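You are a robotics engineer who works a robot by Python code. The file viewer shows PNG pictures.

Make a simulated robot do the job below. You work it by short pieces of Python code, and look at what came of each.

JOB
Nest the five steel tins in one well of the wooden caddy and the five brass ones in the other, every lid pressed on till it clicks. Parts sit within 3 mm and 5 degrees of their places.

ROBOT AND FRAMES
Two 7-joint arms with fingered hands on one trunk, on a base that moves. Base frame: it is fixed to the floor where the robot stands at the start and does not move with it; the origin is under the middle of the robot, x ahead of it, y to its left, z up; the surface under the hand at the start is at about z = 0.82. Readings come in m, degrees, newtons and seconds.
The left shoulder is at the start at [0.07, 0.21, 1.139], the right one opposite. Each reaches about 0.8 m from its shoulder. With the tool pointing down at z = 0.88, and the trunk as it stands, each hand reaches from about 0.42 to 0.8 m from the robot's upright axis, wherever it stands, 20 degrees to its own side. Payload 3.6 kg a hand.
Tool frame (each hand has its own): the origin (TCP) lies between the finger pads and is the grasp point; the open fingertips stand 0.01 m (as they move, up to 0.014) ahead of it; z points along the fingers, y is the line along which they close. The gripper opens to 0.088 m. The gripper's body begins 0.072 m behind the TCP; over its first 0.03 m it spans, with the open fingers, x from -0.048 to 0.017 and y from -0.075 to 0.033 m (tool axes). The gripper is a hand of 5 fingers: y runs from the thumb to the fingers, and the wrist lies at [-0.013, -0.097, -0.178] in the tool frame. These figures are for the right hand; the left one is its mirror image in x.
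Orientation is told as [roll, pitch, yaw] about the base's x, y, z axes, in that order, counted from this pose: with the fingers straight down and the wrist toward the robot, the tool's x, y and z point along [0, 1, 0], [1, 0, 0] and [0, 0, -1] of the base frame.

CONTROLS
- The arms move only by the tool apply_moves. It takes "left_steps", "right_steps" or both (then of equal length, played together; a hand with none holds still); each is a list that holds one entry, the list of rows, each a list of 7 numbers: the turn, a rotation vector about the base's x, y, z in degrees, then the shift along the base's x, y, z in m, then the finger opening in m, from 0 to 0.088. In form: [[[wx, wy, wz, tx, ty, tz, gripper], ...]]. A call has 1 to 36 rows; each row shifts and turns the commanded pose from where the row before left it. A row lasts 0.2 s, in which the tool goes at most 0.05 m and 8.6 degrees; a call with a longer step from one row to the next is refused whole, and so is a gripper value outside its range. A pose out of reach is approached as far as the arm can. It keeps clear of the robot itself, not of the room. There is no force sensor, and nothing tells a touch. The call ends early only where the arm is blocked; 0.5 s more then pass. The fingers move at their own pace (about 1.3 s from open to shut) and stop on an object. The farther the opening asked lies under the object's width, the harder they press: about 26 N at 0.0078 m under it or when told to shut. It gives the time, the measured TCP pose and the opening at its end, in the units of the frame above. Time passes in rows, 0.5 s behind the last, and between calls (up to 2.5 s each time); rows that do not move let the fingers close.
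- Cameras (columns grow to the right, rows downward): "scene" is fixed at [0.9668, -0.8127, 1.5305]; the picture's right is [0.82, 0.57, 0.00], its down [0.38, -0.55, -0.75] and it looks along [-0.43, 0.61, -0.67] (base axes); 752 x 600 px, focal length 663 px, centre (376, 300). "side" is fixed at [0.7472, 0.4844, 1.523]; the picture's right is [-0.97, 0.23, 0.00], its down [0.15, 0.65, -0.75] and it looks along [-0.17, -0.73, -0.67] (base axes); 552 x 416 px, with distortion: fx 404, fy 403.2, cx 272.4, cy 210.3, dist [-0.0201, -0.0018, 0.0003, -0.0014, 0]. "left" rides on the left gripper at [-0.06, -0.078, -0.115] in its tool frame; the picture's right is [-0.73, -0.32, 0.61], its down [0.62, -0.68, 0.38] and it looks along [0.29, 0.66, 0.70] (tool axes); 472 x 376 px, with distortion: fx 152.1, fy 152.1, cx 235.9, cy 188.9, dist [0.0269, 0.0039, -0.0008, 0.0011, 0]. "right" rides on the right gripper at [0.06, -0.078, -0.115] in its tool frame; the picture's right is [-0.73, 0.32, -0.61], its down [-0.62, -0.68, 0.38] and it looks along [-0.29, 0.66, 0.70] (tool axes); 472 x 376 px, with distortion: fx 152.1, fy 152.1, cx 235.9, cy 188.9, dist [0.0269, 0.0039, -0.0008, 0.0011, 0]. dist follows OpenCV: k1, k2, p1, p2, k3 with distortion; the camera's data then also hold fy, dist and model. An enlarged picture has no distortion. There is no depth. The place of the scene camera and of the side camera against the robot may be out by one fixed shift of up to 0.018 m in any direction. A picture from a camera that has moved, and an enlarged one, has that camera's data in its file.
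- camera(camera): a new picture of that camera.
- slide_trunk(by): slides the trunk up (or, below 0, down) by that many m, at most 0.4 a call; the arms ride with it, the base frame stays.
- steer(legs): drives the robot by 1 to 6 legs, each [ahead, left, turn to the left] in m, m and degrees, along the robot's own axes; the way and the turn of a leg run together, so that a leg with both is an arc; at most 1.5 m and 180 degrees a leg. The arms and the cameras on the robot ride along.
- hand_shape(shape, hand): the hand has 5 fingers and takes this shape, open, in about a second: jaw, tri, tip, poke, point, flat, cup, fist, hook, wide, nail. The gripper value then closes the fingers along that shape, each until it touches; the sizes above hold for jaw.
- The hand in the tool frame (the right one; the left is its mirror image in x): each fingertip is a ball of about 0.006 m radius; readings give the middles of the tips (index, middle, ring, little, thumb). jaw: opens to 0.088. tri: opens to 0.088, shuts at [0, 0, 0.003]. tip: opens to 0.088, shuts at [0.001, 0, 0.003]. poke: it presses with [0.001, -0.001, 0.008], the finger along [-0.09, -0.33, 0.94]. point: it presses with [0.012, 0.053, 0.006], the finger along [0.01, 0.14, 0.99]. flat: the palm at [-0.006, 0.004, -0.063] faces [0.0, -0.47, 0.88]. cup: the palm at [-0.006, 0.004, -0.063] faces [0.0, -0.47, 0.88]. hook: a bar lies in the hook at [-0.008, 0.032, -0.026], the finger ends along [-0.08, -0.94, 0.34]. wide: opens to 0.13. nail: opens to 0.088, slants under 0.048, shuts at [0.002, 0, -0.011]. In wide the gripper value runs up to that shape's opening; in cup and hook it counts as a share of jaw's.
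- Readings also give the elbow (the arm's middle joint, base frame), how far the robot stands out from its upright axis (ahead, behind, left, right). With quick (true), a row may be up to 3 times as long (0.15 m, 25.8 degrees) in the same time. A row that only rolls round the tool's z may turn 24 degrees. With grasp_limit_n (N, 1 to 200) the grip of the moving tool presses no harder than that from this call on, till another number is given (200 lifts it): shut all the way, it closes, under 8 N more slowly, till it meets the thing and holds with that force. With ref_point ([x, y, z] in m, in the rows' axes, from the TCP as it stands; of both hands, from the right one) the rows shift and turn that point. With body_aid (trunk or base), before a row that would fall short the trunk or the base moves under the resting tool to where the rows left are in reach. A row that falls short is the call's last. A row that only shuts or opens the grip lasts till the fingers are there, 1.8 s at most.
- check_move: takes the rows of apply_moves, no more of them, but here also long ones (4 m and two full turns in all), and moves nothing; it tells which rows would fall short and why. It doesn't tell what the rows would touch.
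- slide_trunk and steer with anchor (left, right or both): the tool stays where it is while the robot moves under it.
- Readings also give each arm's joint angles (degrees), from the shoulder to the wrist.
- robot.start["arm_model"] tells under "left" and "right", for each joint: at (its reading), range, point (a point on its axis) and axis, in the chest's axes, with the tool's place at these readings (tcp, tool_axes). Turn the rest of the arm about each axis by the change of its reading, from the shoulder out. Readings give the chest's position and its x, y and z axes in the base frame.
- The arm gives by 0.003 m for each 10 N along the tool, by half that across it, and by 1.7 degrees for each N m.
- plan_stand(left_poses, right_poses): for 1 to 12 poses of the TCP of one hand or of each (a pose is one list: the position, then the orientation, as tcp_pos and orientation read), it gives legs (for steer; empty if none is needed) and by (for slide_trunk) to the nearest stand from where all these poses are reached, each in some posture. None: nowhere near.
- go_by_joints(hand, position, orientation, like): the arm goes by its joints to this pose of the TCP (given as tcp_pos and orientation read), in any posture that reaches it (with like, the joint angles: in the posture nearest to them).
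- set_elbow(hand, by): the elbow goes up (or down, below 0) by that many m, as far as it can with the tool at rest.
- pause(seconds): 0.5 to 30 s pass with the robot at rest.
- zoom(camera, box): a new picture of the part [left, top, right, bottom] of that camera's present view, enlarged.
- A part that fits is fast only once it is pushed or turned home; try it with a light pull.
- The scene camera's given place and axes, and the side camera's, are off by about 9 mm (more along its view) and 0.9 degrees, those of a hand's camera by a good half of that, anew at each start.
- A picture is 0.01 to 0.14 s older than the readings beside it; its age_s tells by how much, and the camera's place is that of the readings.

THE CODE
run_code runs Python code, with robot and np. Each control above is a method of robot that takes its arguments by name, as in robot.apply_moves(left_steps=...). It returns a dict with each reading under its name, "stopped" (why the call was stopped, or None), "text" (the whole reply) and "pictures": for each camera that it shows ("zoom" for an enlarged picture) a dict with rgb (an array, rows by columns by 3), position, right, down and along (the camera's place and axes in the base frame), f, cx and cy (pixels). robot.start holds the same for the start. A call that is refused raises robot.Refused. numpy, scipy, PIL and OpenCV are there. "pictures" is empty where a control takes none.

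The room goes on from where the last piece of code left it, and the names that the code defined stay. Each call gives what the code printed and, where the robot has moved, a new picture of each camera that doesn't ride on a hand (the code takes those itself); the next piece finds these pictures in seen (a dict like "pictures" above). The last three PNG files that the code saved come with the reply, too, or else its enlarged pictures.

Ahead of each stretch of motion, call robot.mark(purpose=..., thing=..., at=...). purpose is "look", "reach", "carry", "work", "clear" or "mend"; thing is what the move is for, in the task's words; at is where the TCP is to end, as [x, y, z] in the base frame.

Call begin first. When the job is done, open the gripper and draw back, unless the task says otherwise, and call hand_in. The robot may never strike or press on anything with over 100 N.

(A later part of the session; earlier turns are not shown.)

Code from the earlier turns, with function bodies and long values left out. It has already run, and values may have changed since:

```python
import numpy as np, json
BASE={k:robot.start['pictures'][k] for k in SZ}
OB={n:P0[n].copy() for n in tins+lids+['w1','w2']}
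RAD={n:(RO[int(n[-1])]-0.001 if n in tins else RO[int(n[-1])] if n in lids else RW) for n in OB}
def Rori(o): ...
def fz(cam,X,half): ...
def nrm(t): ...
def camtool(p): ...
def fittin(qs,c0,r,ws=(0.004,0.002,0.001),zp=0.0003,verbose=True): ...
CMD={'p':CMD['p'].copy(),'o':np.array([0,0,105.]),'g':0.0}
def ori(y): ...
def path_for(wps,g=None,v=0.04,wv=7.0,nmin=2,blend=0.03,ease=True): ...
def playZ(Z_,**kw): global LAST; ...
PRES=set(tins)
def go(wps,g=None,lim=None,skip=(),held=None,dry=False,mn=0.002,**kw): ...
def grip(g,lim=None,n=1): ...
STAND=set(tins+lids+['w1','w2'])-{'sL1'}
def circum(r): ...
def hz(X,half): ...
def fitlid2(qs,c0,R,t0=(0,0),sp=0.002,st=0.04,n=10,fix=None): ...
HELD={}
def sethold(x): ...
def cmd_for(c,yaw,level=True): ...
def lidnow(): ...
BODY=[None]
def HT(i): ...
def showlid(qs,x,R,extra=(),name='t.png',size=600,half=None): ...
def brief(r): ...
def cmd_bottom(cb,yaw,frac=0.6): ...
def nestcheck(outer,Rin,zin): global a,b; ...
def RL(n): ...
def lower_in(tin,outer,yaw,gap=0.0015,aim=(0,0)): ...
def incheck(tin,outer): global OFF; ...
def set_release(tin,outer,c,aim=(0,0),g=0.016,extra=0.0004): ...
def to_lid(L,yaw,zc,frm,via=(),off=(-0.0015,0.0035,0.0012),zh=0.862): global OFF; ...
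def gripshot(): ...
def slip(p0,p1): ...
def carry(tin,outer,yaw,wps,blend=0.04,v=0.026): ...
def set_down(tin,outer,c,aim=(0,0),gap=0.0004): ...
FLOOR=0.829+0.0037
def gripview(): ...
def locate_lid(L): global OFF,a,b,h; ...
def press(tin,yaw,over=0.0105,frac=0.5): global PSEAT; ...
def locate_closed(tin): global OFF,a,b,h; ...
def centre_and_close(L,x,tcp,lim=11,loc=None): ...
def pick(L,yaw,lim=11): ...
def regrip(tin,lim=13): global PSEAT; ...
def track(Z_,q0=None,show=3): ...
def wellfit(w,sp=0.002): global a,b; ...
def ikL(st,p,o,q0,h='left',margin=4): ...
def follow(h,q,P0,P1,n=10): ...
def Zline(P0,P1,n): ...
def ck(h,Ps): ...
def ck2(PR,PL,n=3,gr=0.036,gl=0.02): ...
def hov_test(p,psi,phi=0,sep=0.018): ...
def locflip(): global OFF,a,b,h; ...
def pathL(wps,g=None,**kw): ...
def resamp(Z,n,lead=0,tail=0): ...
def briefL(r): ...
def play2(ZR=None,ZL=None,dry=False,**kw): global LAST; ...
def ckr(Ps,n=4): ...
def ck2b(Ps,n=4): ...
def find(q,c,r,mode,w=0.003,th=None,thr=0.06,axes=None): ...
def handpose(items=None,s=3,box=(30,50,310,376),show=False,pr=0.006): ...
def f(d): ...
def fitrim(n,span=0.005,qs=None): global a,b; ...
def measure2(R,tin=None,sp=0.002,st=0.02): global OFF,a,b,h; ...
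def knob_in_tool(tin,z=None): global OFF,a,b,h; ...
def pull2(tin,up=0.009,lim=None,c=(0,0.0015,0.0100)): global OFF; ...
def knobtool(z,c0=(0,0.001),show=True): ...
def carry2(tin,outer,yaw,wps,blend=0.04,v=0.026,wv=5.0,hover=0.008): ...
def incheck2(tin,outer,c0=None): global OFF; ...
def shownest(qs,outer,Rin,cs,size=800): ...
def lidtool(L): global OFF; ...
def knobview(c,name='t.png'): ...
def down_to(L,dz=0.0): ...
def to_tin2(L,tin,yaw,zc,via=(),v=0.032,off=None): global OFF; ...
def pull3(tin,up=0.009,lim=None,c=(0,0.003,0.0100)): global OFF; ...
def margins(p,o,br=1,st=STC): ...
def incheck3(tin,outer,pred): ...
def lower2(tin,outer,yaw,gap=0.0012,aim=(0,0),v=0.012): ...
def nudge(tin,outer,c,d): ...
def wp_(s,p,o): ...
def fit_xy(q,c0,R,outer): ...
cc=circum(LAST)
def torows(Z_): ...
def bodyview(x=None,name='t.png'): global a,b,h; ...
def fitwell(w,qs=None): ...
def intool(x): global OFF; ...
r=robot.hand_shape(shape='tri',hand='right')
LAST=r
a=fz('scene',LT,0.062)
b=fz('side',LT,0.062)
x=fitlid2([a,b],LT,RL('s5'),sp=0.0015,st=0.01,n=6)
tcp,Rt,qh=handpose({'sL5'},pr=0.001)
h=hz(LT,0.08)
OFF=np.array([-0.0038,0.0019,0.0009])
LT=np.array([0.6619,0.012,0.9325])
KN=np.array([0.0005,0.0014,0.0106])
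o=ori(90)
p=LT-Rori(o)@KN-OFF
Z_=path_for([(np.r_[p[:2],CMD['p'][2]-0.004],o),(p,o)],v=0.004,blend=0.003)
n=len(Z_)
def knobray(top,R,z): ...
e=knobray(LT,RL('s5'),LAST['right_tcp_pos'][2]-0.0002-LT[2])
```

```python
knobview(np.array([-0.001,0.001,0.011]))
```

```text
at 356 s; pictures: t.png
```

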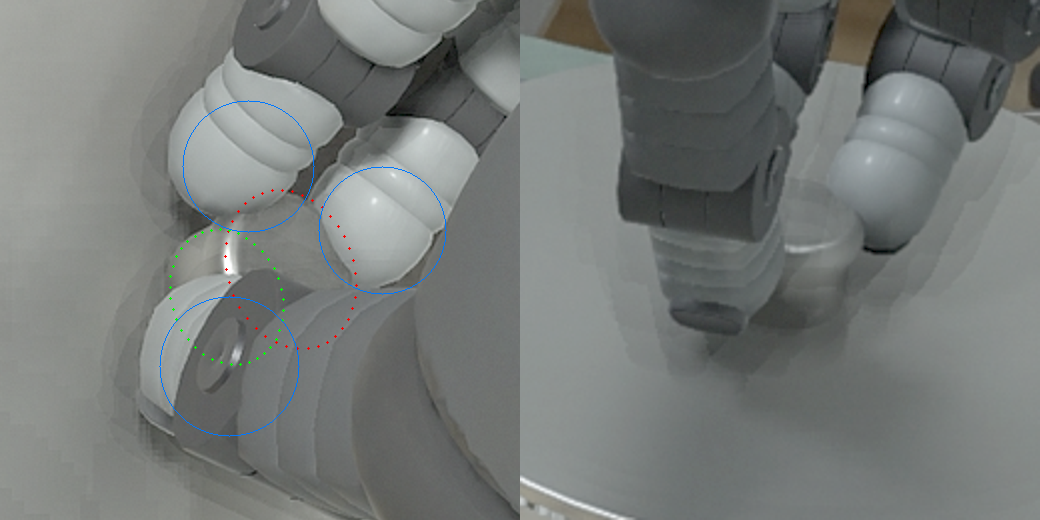

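```python
STAND.discard('sL5'); BODY[0]=None
HELD['c']=np.array([-0.001,0.001,0.011]); HELD['n']=Rori(CMD['o']).T@np.array([0,0,1.])
OFF=OB['sL5']-Rori(CMD['o'])@HELD['c']-CMD['p']; print(OFF)
robot.mark(purpose='mend',thing='lift the loose lid off the largest steel tin',at=[0.6662,0.0082,0.960])
playZ(path_for([(CMD['p']+[0,0,0.018],CMD['o'])],v=0.005)); print(circum(LAST))
x=measure2(RL('s5'),'s5')
```

```text
[-0.0056  0.0027  0.001 ]
t 358.1 stop None o [0.3, -2.5, 90.1] w 0.0084 q [26, 59, -41, 100, -92, 54, 135] tips mm [[6.0, 8.0, 3.2], [-7.5, 9.8, 4.6], [-0.6, -10.4, 1.7]]
  cmd [0.6662 0.0082 0.9601] [ 0.  -2.8 90. ] meas-cmd mm [-1.7 -0.6  0.6] 6 rows
(array([-1.9,  0.4]), np.float64(10.9))
lid [0.6631 0.0098 0.9488] tilt deg [ 2.7 -1.2] scores [np.float64(0.51), np.float64(0.77)] runner-up d mm [np.float64(0.0), np.float64(0.0), np.float64(0.9)]
OFF [-4.1  0.  -0.4]
top - tin mm [ 1.  -2.1 20.1] bottom - tin [ 0.6 -1.9 12.1]
at 358 s; pictures: scene, side, t.png
```

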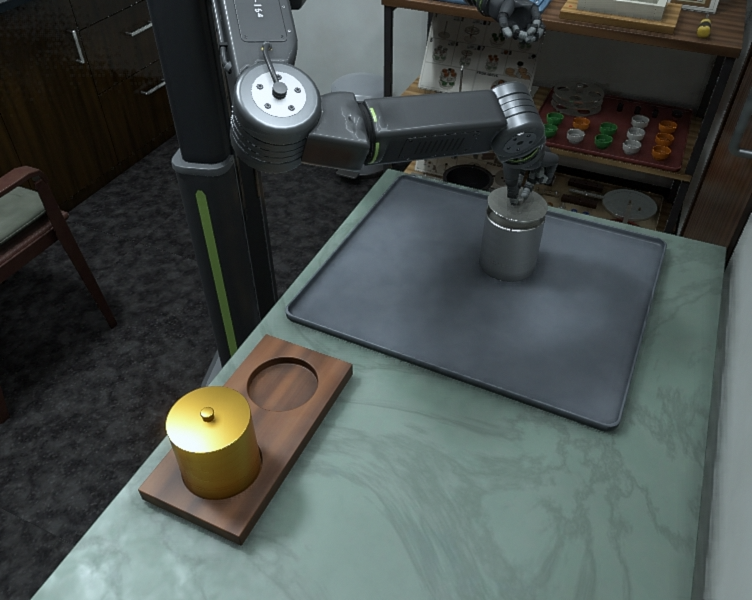

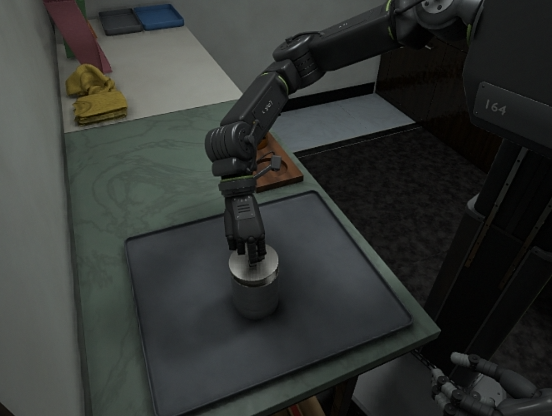

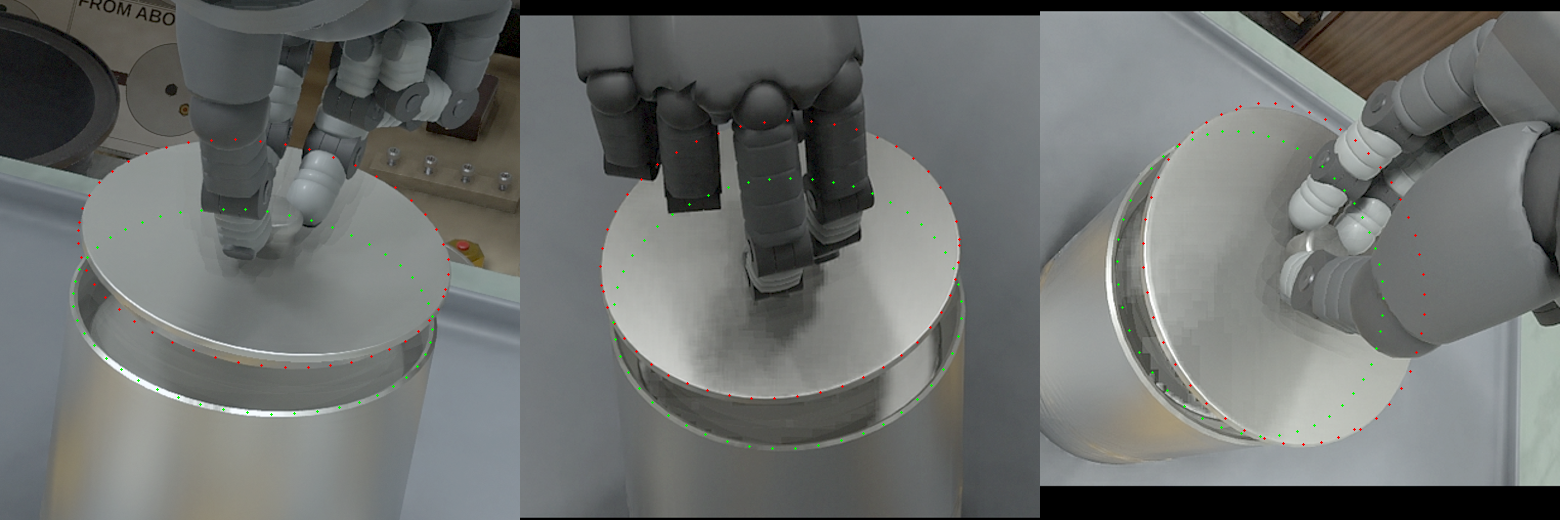

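```python
HELD['n']=Rori(CMD['o']).T@nrm(np.radians([1.0,-1.0])); OFF=np.array([-0.0045,0.0012,0.0008])
T_=np.array([0.735,-0.095,0.8351]); p,o=cmd_for(T_+[0,0,0.006],85); print(p,o)
robot.mark(purpose='mend',thing='set the lid of the largest steel tin aside on the tray',at=[float(v) for v in p-[0,0,0.005]])
go([(np.r_[CMD['p'][:2],0.972],CMD['o']),(np.r_[p[:2],0.972],o),(p,o)],blend=[0.008,0.03],v=0.028,held=(RL('s5'),0.019),skip=[])
print(circum(LAST)); x=measure2(RL('s5'))
```

```text
[ 0.7382 -0.0974  0.8512] [-1.0002 -1.7998 85.    ]
clear (1, None, None) (1, None, None)
t 360.7 stop None o [-0.9, -1.7, 85.4] w 0.0085 q [24, 51, -38, 64, -79, 54, 100] tips mm [[6.0, 8.0, 3.2], [-6.6, 9.9, 2.4], [1.2, -10.4, 2.4]]
  cmd [ 0.7382 -0.0974  0.8512] [-1.0002 -1.7998 85.    ] meas-cmd mm [-2.5  0.3  0.2] 11 rows
(array([-1.6,  0.2]), np.float64(10.9))
lid [ 0.7356 -0.0938  0.8407] tilt deg [2.1 0.7] scores [np.float64(0.67), np.float64(0.68)] runner-up d mm [np.float64(0.0), np.float64(0.0), np.float64(0.0)]
OFF [-3.9  2.4  0.4]
at 361 s; pictures: scene, side, t.png
```

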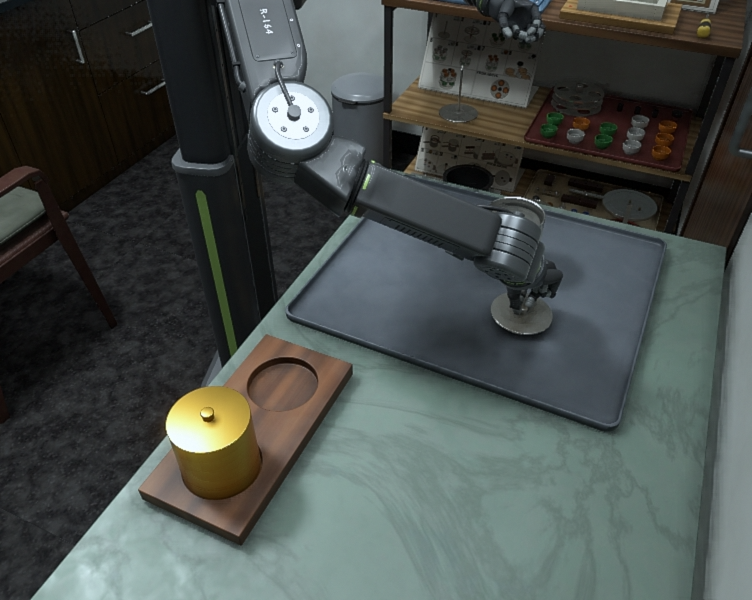

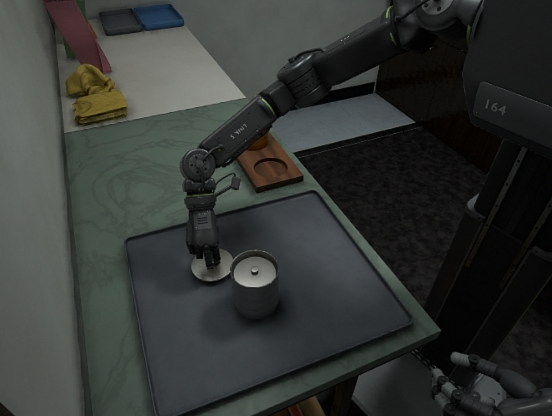

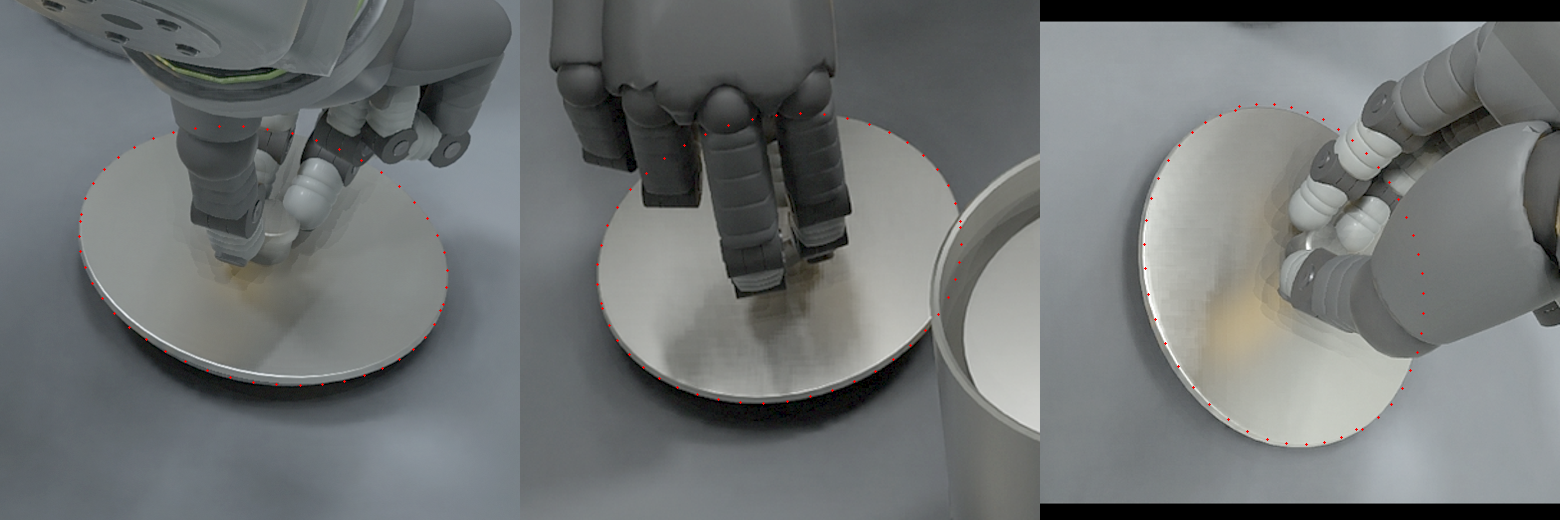

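```python
playZ(path_for([(CMD['p']-[0,0,0.0068],CMD['o'])],v=0.004)); 
robot.mark(purpose='clear',thing='let go of the lid',at=[float(v) for v in CMD['p']])
grip(0.024)
OB['sL5']=np.array([0.7356,-0.0938,0.8351])
robot.mark(purpose='reach',thing='body of the largest steel tin',at=[0.663,0.009,0.919])
OFF=np.array([-0.0038,0.0019,0.0009])
o=np.array([0,-2.,90]); ph=OB['s5']+[0,0,0.035]-OFF-Rori(o)@np.array([-0.0025,0,0])
go([(CMD['p']+[0,0,0.02],CMD['o']),(np.r_[CMD['p'][:2],0.975],o),(ph+[0,0,0.008],o)],g=[0.026,0.07,0.088],blend=[0.005,0.03],v=0.04)
a=fz('scene',OB['sL5'],0.07); b=fz('side',OB['sL5'],0.07); x=fitlid2([a,b],OB['sL5'],RL('s5'),sp=0.002,st=0.003,n=5); showlid([a,b],x,RL('s5'),[],half=0.06,size=500)
import shutil; shutil.copy('t.png','t2.png')
t=fitrim('s5',0.002); c=nestcheck('s5',RL('s4'),FLOOR+HT(4))
```

```text
t 362.1 stop None o [-0.8, -1.8, 84.8] w 0.0086 q [23, 51, -38, 63, -79, 54, 99] tips mm [[6.0, 8.0, 3.2], [-6.6, 9.9, 2.4], [1.2, -10.4, 2.4]]
  cmd [ 0.7382 -0.0974  0.8444] [-1.0002 -1.7998 85.    ] meas-cmd mm [-3.5 -2.1  0.9] 4 rows
t 363.8 stop None o [-0.9, -1.7, 84.7] w 0.0247 q [23, 50, -38, 63, -79, 54, 99] tips mm [[7.5, 18.5, 4.0], [-7.7, 17.6, 3.1], [1.3, -19.2, 1.9]]
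  cmd [ 0.7382 -0.0974  0.8444] [-1.0002 -1.7998 85.    ] meas-cmd mm [-4.2 -1.6 -0.5] 1 rows
clear (1, None, None) 
t 366.2 stop None o [0.2, -1.8, 90.0] w 0.0807 q [28, 60, -43, 103, -93, 54, 138] tips mm [[7.1, 46.3, 3.7], [-7.1, 49.8, 2.6], [0.3, -50.1, 0.8]]
  cmd [0.6634 0.01   0.9708] [ 0. -2. 90.] meas-cmd mm [-5.2 -0.9 -0.1] 9 rows
lid [ 0.7344 -0.0954  0.8349] tilt deg [0. 0.] scores [np.float64(0.75), np.float64(0.78)] runner-up d mm [np.float64(0.0), np.float64(0.0), np.float64(4.2)]
tin [0.662  0.0117 0.9287] inl 72 / 105
s5 moved [-0.1 -0.2 -0. ]
tin [0.662  0.0117 0.9287] inl 70 / 113
outer moved [-0.  0. -0.]
inner - outer mm [  0.    0.7 -12.4] z 0.9162890369735927 score 2.41
at 369 s; pictures: scene, side, t2.png, t.png
```

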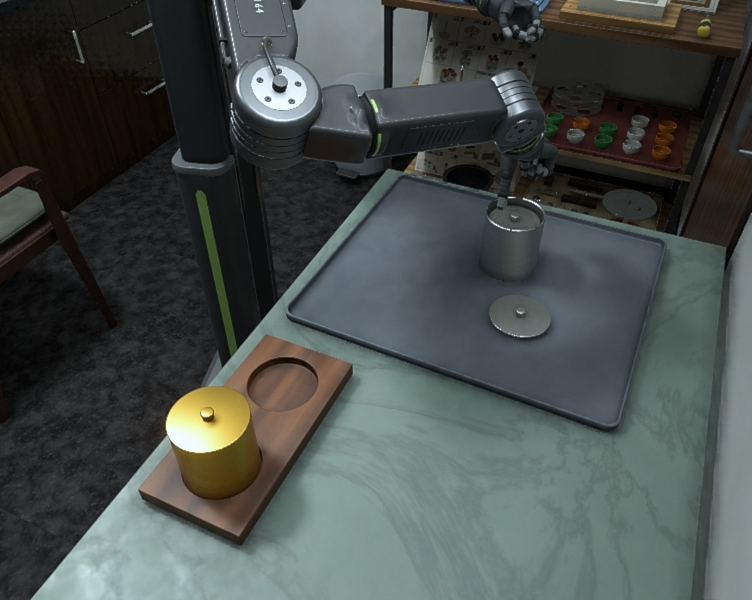

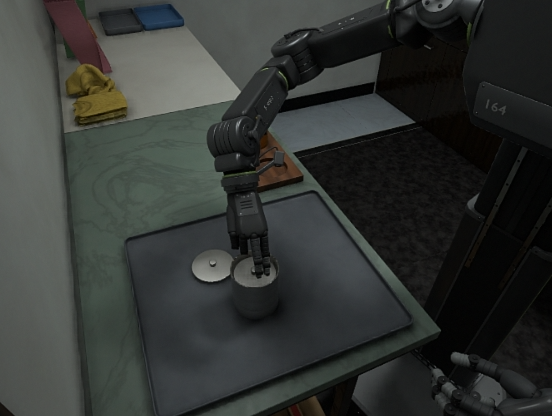

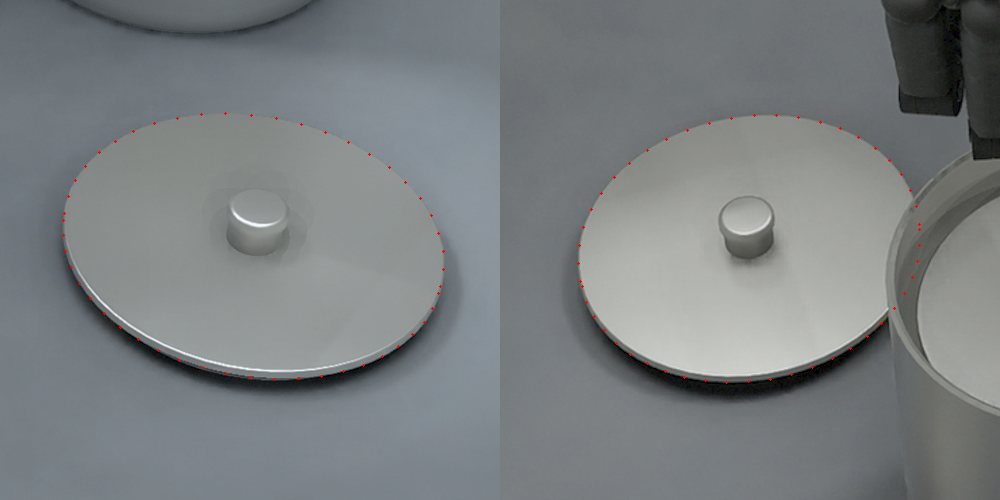

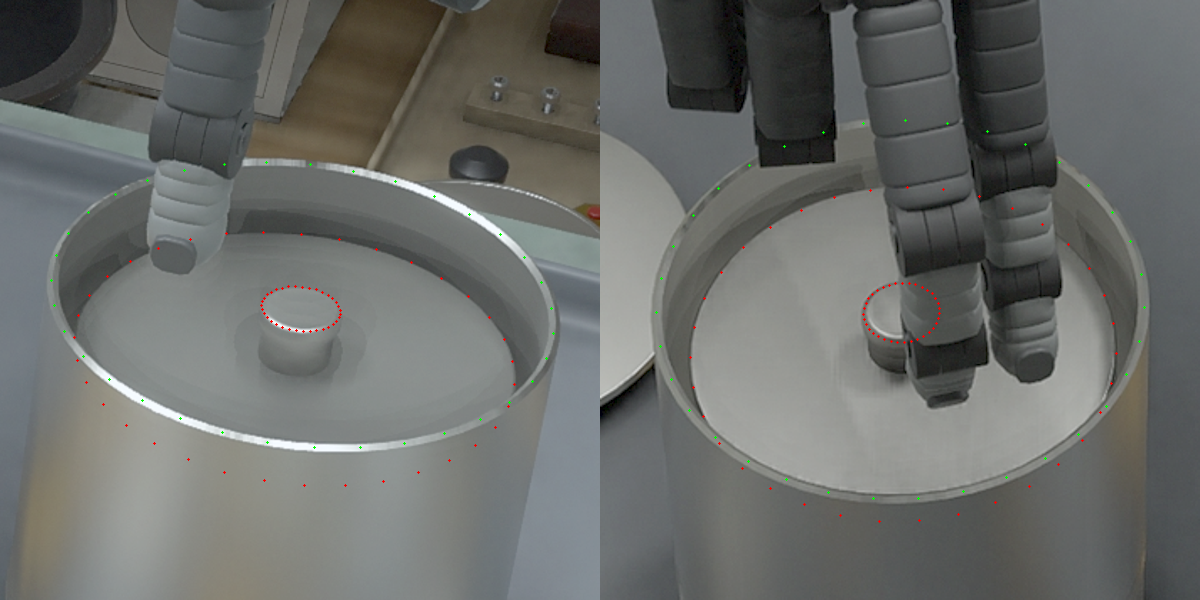

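```python
OB['sL5']=np.array([0.7346,-0.0952,0.8351]); STAND.add('sL5')
r=robot.hand_shape(shape='wide',hand='right'); LAST=r; CMD['g']=0.13; brief(r); print(np.round(np.array(r['right_fingertips'])*1000,1))
OFF=np.array([-0.0045,0.002,0.001]); o=np.array([0,-2.,90]); CB=np.array([-0.0025,0,-0.0095])
p=OB['s5']-Rori(o)@CB-OFF; print(p)
go([(np.r_[p[:2],CMD['p'][2]-0.01],o),(p,o)],g=[0.125,0.112],v=0.016,blend=0.004,skip=['s5'])
print(np.round(np.array(LAST['right_fingertips'])*1000,1))
bodyview(np.r_[OB['s5'],0,0])
hh=hz(OB['s5'],0.07); 
for q in (hh,): 
    y=fittin([q],OB['s5'],RAD['s5'],ws=(0.003,0.0015,0.001),zp=1e-5); print('rim by hand cam in tool',np.round((y-CMD['p']-OFF)@Rori(CMD['o'])*1000,1))
```

```text
t 372.2 stop None o [0.3, -1.8, 90.0] w 0.1282 q [28, 60, -43, 102, -93, 54, 138] tips mm [[4.6, 70.7, -12.0], [-8.6, 68.7, -10.0], [-1.5, -70.0, -11.5]]
[[  4.6  70.7 -12. ]
 [ -8.6  68.7 -10. ]
 [-23.8  65.  -10.1]
 [-39.1  58.1 -23.7]
 [ -1.5 -70.  -11.5]]
[0.664  0.01   0.9182]
clear (1, None, None) 
t 374.1 stop None o [0.3, -1.8, 90.0] w 0.115 q [25, 56, -45, 96, -94, 50, 132] tips mm [[4.5, 58.9, -4.3], [-8.8, 60.8, -3.9], [0.8, -61.3, -5.6]]
  cmd [0.664  0.01   0.9182] [ 0. -2. 90.] meas-cmd mm [-4.6 -0.6 -1. ] 6 rows
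[[  4.5  58.9  -4.3]
 [ -8.8  60.8  -3.9]
 [-22.6  62.   -7.4]
 [-35.4  58.6 -23.7]
 [  0.8 -61.3  -5.6]]
tin [0.6627 0.0118 0.9287] inl 26 / 36
rim by hand cam in tool [-3.1  0.1 -9.5]
at 374 s; pictures: scene, side, t.png
```

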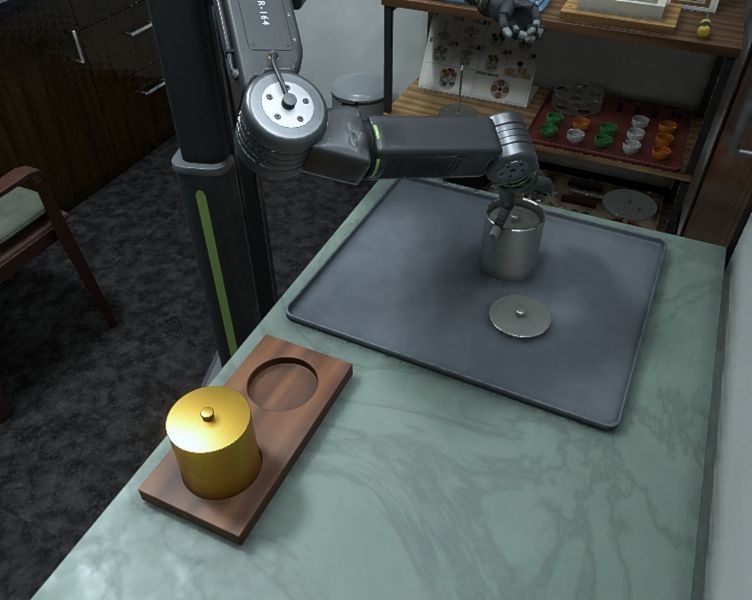

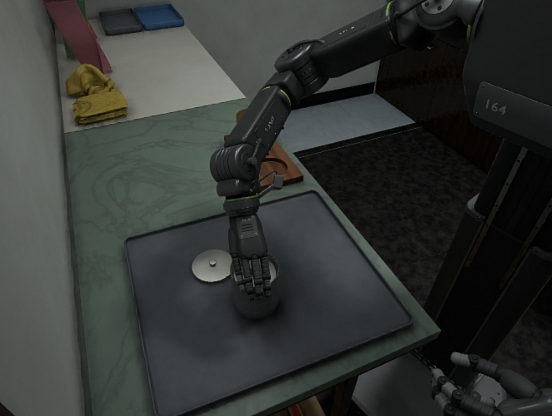

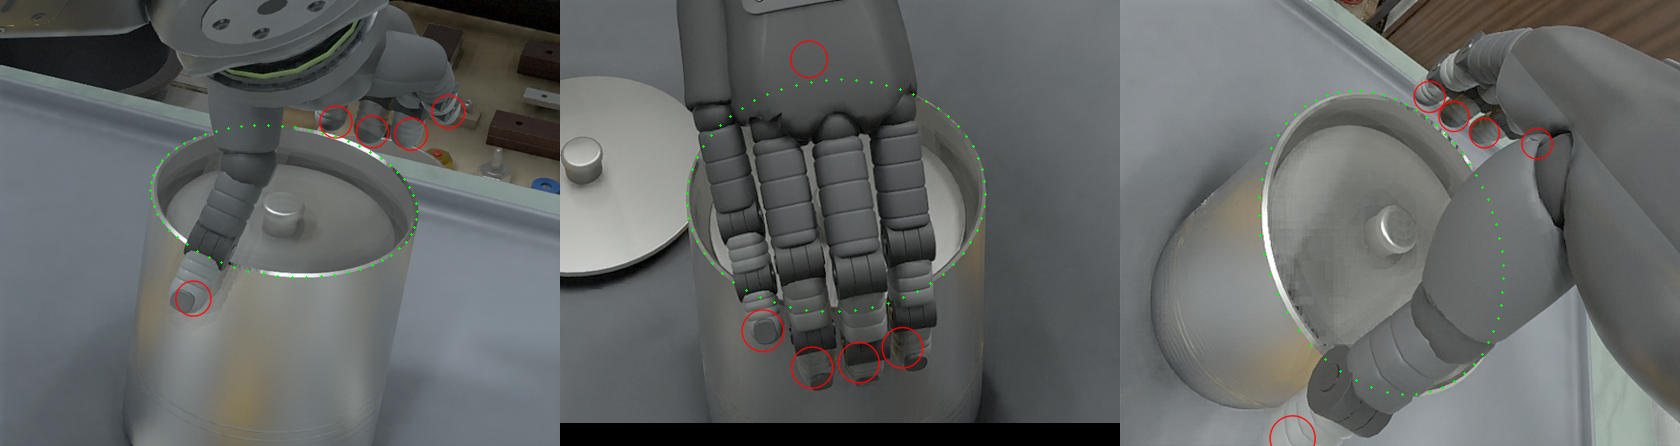

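```python
robot.mark(purpose='carry',thing='largest steel tin with the stack inside into the free well',at=[0.5326,-0.4024,0.923])
r=grip(0.07,lim=23); print(np.round(np.array(r['right_fingertips'])*1000,1))
r0=np.array(r['right_tcp_pos'])
r=playZ(path_for([(CMD['p']+[0,0,0.012],CMD['o'])],v=0.004)); print(np.round(np.array(r['right_fingertips'])*1000,1))
cc=OB['s5']-[0,0,0.035]; a=fz('scene',cc,0.105); b=fz('side',cc,0.105)
dr=np.array(r['right_tcp_pos'])-r0; print('hand rose',dr)
BODY[0]=HT(5)-0.0025
x=fitlid2([a,b],OB['s5']+dr-[0,0,0.002],0.045,sp=0.003,st=0.04,n=8); print('rim moved',np.round((x[:3]-OB['s5'])*1000,1)); showlid([a,b],x,0.045,[],half=0.075,size=700)
```

```text
t 375.5 stop None o [0.2, -1.9, 90.0] w 0.0822 q [25, 56, -45, 96, -94, 50, 132] tips mm [[5.8, 49.1, 2.2], [-10.0, 48.7, 3.0], [-0.3, -49.0, 0.9]]
  cmd [0.664  0.01   0.9182] [ 0. -2. 90.] meas-cmd mm [-4.9 -0.   1.5] 1 rows
[[  5.8  49.1   2.2]
 [-10.   48.7   3. ]
 [-22.4  45.6   0. ]
 [-36.1  41.9 -13.1]
 [ -0.3 -49.    0.9]]
t 377.1 stop None o [0.3, -1.8, 90.0] w 0.0827 q [26, 57, -44, 97, -94, 51, 133] tips mm [[5.8, 49.1, 2.2], [-9.3, 48.5, 3.4], [-0.2, -49.3, 0.8]]
  cmd [0.664  0.01   0.9302] [ 0. -2. 90.] meas-cmd mm [-2.2 -2.2  1.1] 6 rows
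[[  5.8  49.1   2.2]
 [ -9.3  48.5   3.4]
 [-23.2  45.4   0.3]
 [-36.1  40.9 -11.8]
 [ -0.2 -49.3   0.8]]
hand rose [ 0.0027 -0.0022  0.0116]
lid [0.664  0.012  0.9381] tilt deg [0.5 0.2] scores [np.float64(0.95), np.float64(0.81)] runner-up d mm [np.float64(0.1), np.float64(0.7), np.float64(0.7)]
rim moved [2.  0.3 9.3]
at 377 s; pictures: scene, side, t.png
```

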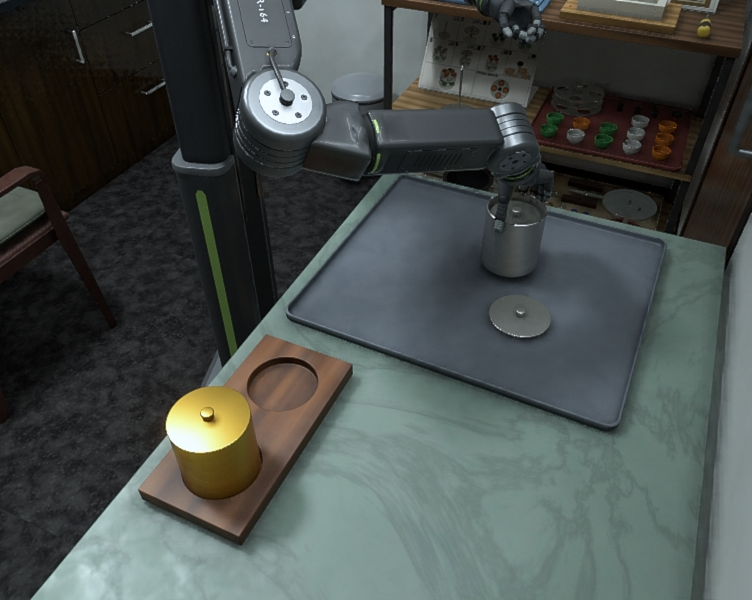

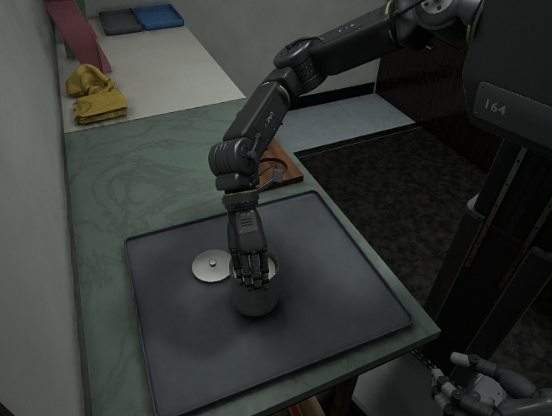

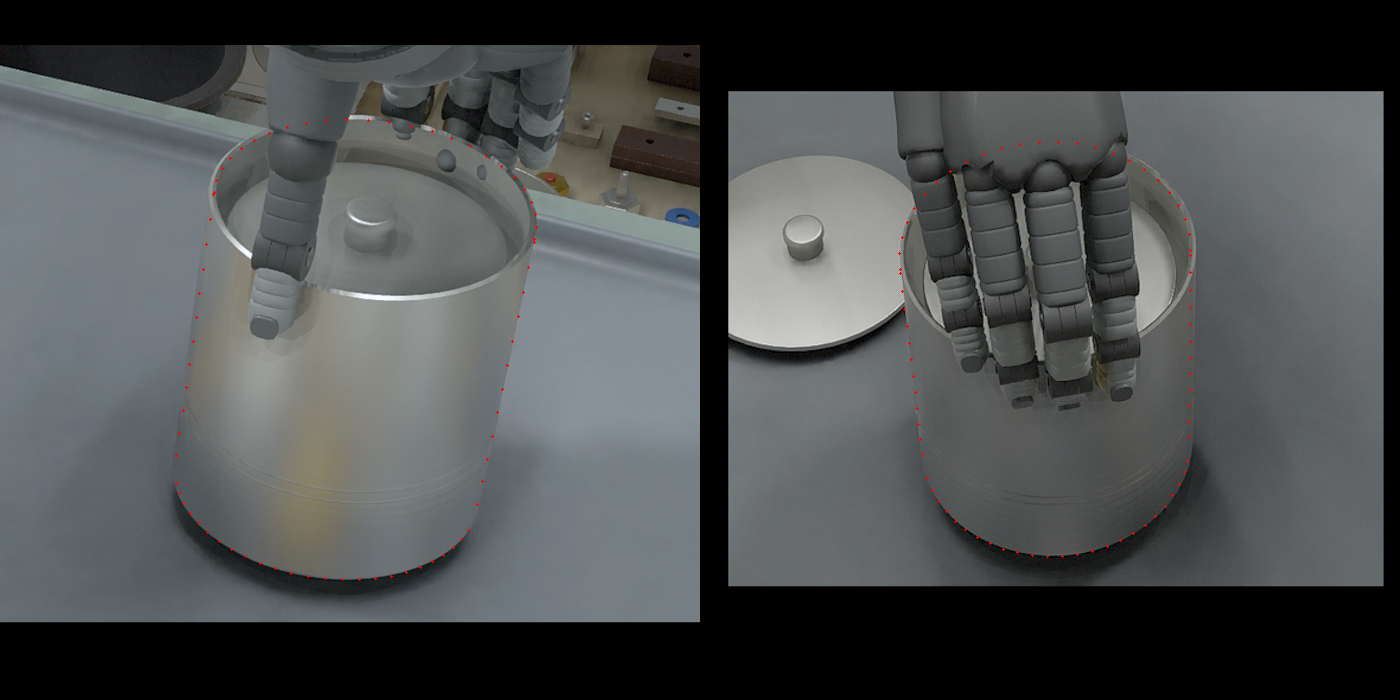

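```python
x_prev=x.copy(); a=fz('scene',cc,0.105); b=fz('side',cc,0.105)
x=fitlid2([a,b],x_prev[:3],0.045,t0=x_prev[3:],sp=0.002,st=0.02,n=5); d=(x-x_prev); print('creep mm',np.round(d[:3]*1000,2),'deg',np.round(np.degrees(d[3:]),2))
assert d[2]>-0.0012 and np.abs(np.degrees(x[3:])).max()<3
OFF=np.array([-0.0032,0.0008,0.0012]); R_=Rori(CMD['o']); HELD['c']=(x[:3]-CMD['p']-OFF)@R_; HELD['n']=R_.T@nrm(x[3:]); print(HELD)
STAND.discard('s5'); PRES.discard('s5')
p,o=cmd_bottom(OB['w1']+[0,0,0.009],88,frac=0.7); print(p,o)
zc=p[2]+0.012
go([(np.r_[CMD['p'][:2],zc],CMD['o']),(np.r_[p[:2],zc],o),(p,o)],blend=[0.02,0.02],v=0.03,wv=4,held=(0.045,0.112))
print(np.round(np.array(LAST['right_fingertips'])*1000,1))
def bodyfit(sp=0.003,st=0.025,n=8,pred=None):
    global a,b,OFF
    x0=lidnow() if pred is None else pred; cc=x0[:3]-[0,0,0.05]; a=fz('scene',cc,0.11); b=fz('side',cc,0.11)
    x=fitlid2([a,b],x0[:3],0.045,t0=x0[3:],sp=sp,st=st,n=n)
    R_=Rori(CMD['o']); HELD['n']=R_.T@nrm(x[3:]); OFF=x[:3]-R_@HELD['c']-CMD['p']; print('OFF',np.round(OFF*1000,1))
    print('rim - well',np.round((x[:3]-OB['w1'])*1000,1),'foot - well',np.round((x[:3]-BODY[0]*nrm(x[3:])-OB['w1'])*1000,1))
    showlid([a,b],x,0.045,[(OB['w1'],RAD['w1'])],half=0.085,size=750); return x
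x=bodyfit()
```

```text
lid [0.664  0.0119 0.938 ] tilt deg [0.4 0.1] scores [np.float64(0.94), np.float64(0.81)] runner-up d mm [np.float64(0.1), np.float64(0.6), np.float64(0.6)]
creep mm [-0.02 -0.1  -0.02] deg [-0.02 -0.1 ]
{'c': array([-0.0032,  0.0013, -0.0066]), 'n': array([-0.0077,  0.0375, -0.9993])}
[ 0.5329 -0.4041  0.9464] [-0.3098 -2.1047 88.    ]
clear (1, None, None) (1, None, None)
t 382.1 stop None o [-0.1, -2.2, 87.9] w 0.0827 q [12, 104, -87, 82, 6, 57, 28] tips mm [[4.7, 48.4, 1.9], [-8.4, 48.5, 3.4], [-0.2, -49.3, 0.8]]
  cmd [ 0.5329 -0.4041  0.9464] [-0.3098 -2.1047 88.    ] meas-cmd mm [-1.5 -1.  -0.9] 18 rows
[[  4.7  48.4   1.9]
 [ -8.4  48.5   3.4]
 [-23.2  45.4   0.3]
 [-36.1  40.9 -11.8]
 [ -0.2 -49.3   0.8]]
lid [ 0.5349 -0.3995  0.9526] tilt deg [0.7 0.2] scores [np.float64(0.81), np.float64(1.11)] runner-up d mm [np.float64(0.3), np.float64(0.2), np.float64(1.7)]
OFF [-1.2  3.7 -0.5]
rim - well [  2.3   3.  106.9] foot - well [1.1 2.6 7.3]
at 382 s; pictures: scene, side, t.png
```

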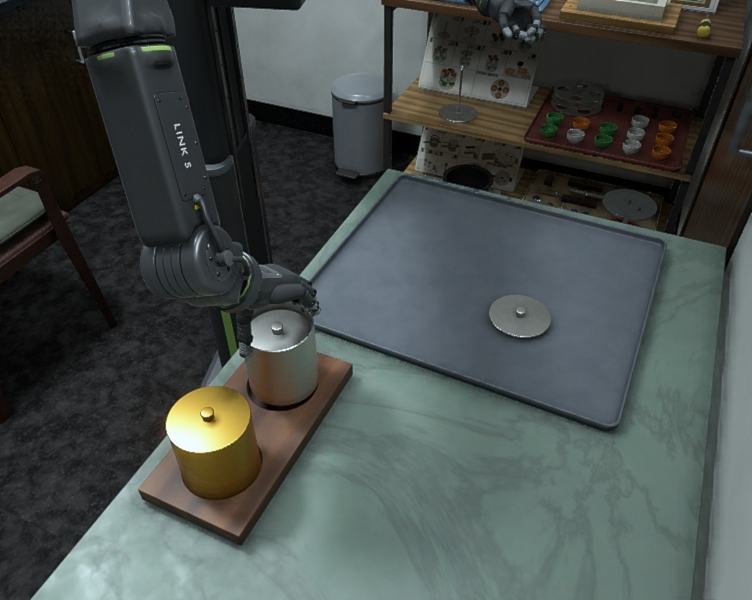

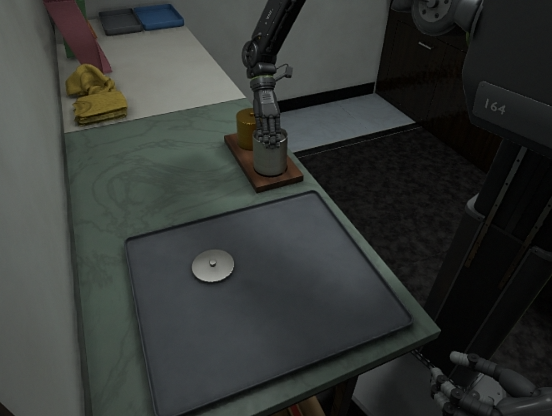

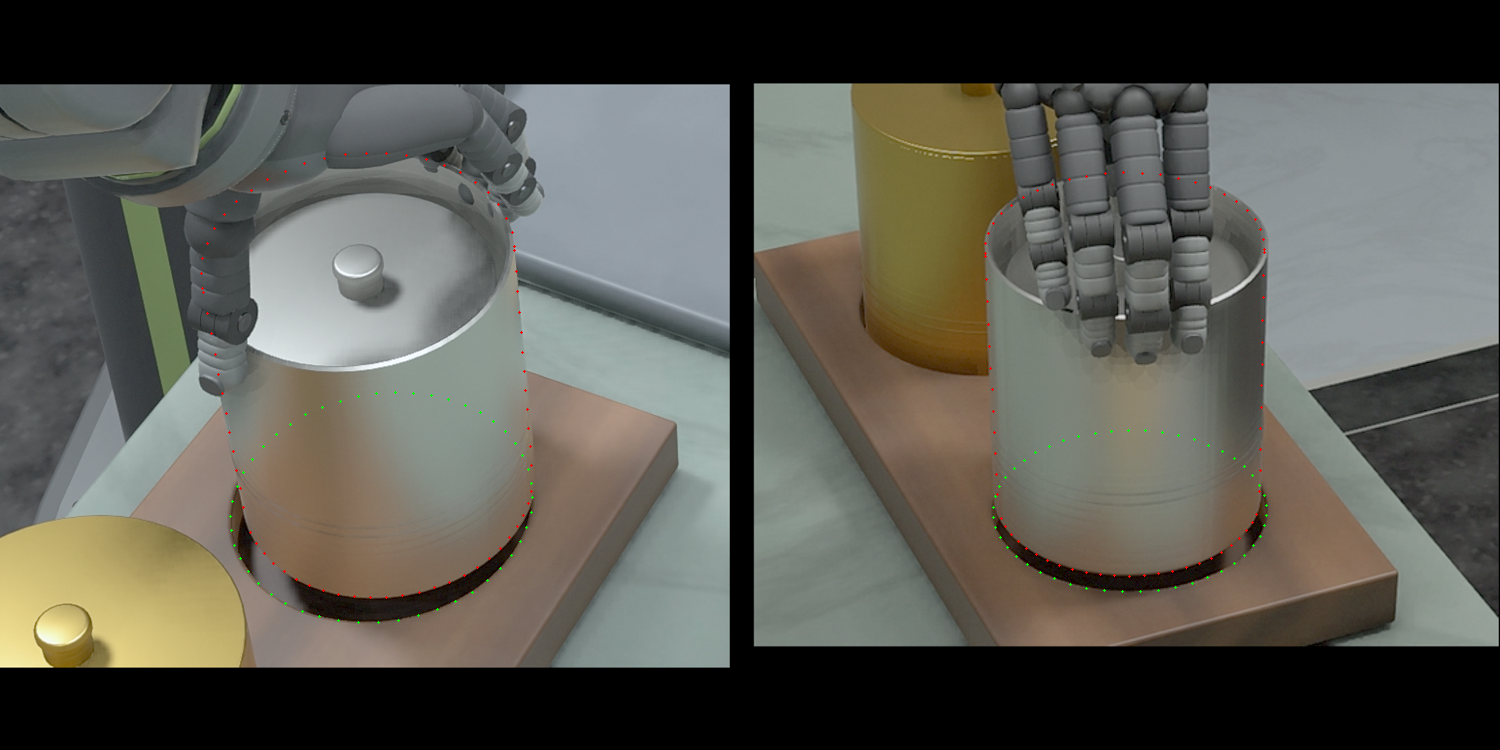

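```python
p,o=cmd_bottom(OB['w1']+[0,0,0.0022],88,frac=0.6); print(p-CMD['p'],o)
e0=np.array(LAST['right_tcp_pos'])-CMD['p']
playZ(path_for([(np.r_[p[:2],CMD['p'][2]-0.002],o),(p,o)],v=0.0025,blend=0.001))
x=bodyfit(sp=0.002,st=0.015)
```

```text
[-0.0018 -0.0028 -0.0052] [-0.6993 -2.2374 88.    ]
t 383.4 stop None o [-0.4, -2.3, 87.9] w 0.0826 q [13, 103, -88, 81, 7, 57, 27] tips mm [[4.7, 48.4, 1.9], [-8.4, 48.5, 3.4], [-0.2, -49.3, 0.8]]
  cmd [ 0.5311 -0.4069  0.9412] [-0.6993 -2.2374 88.    ] meas-cmd mm [-2.5 -0.6  1.1] 5 rows
lid [ 0.5324 -0.4012  0.9487] tilt deg [-0.  -0.2] scores [np.float64(0.86), np.float64(1.09)] runner-up d mm [np.float64(0.4), np.float64(0.1), np.float64(0.1)]
OFF [-1.8  4.8  0.8]
rim - well [ -0.2   1.3 103. ] foot - well [-0.1  1.6  3.5]
at 383 s; pictures: scene, side, t.png
```

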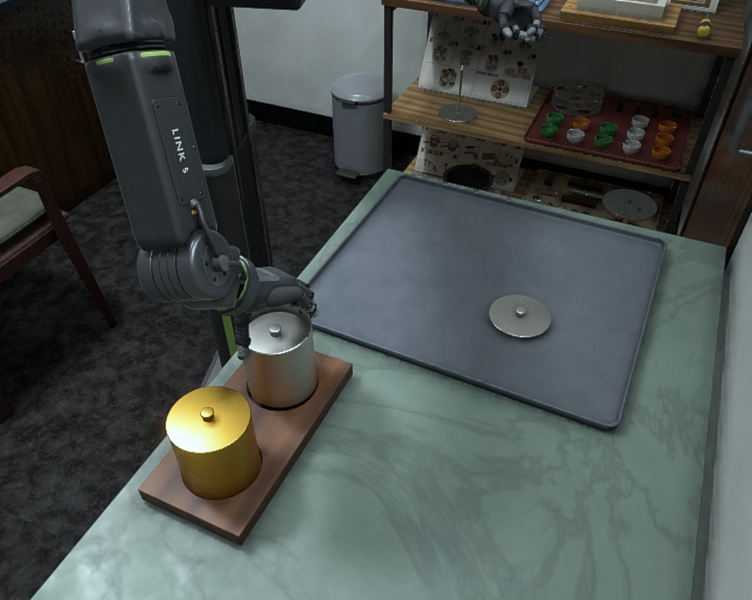

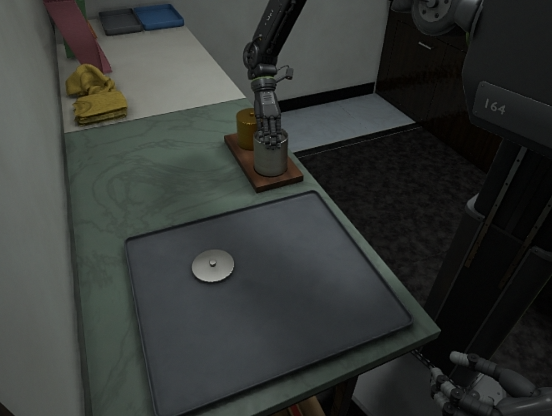

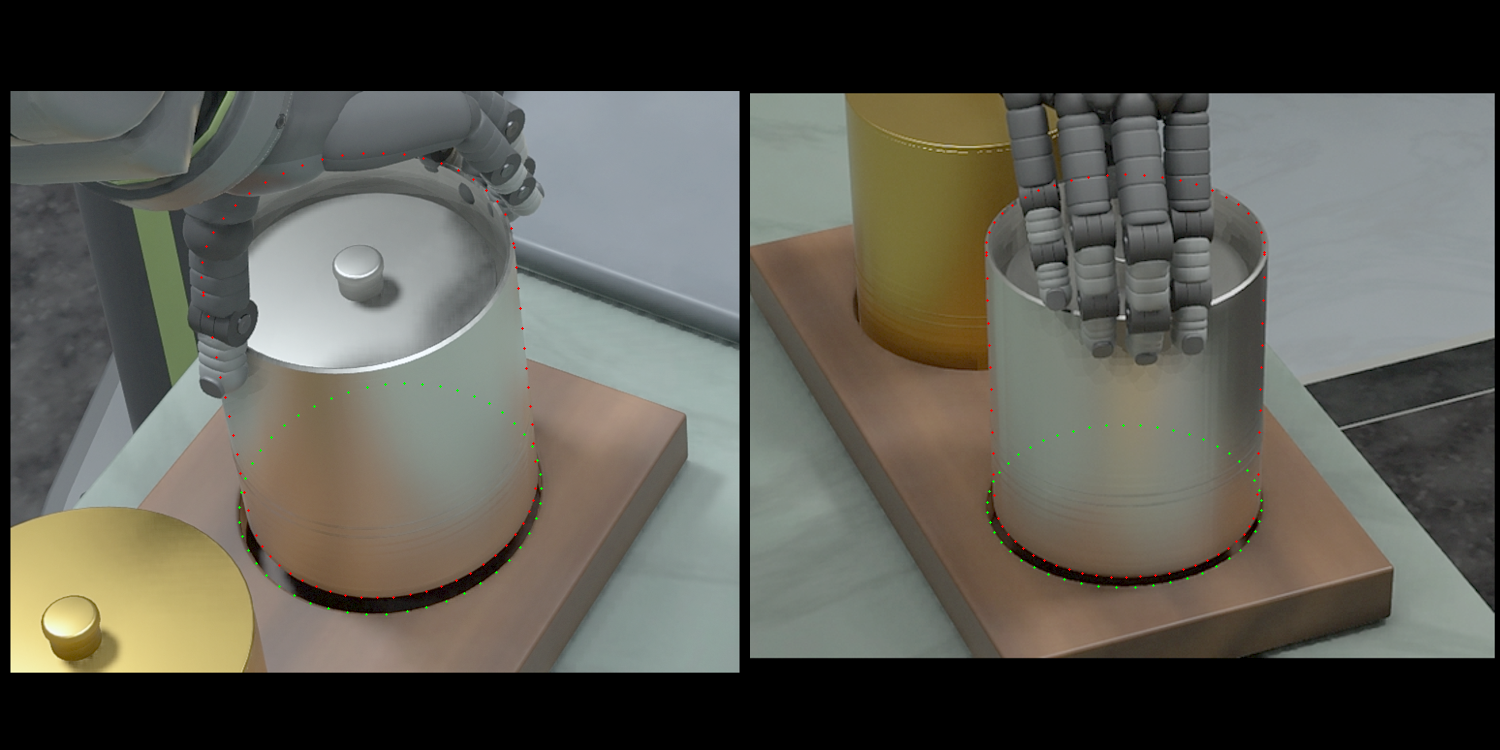

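```python
p=CMD['p']+[0.0002,-0.0013,-0.0075]; o=CMD['o']
playZ(path_for([(np.r_[p[:2],CMD['p'][2]-0.0012],o),(p,o)],v=0.0025,blend=0.0006))
x=bodyfit(sp=0.002,st=0.012)
```

```text
t 385.0 stop None o [-0.4, -2.3, 87.9] w 0.0826 q [12, 102, -89, 79, 7, 58, 26] tips mm [[4.7, 48.4, 1.9], [-8.4, 48.5, 3.4], [-0.2, -49.3, 0.8]]
  cmd [ 0.5313 -0.4082  0.9337] [-0.6993 -2.2374 88.    ] meas-cmd mm [-2.3 -1.8 -0.2] 6 rows
lid [ 0.5322 -0.4042  0.9424] tilt deg [-0.2 -0.6] scores [np.float64(0.7), np.float64(1.08)] runner-up d mm [np.float64(0.0), np.float64(0.3), np.float64(0.2)]
OFF [-2.2  3.1  2. ]
rim - well [-0.4 -1.8 96.7] foot - well [-0.1 -0.7 -2.8]
at 385 s; pictures: scene, side, t.png
```

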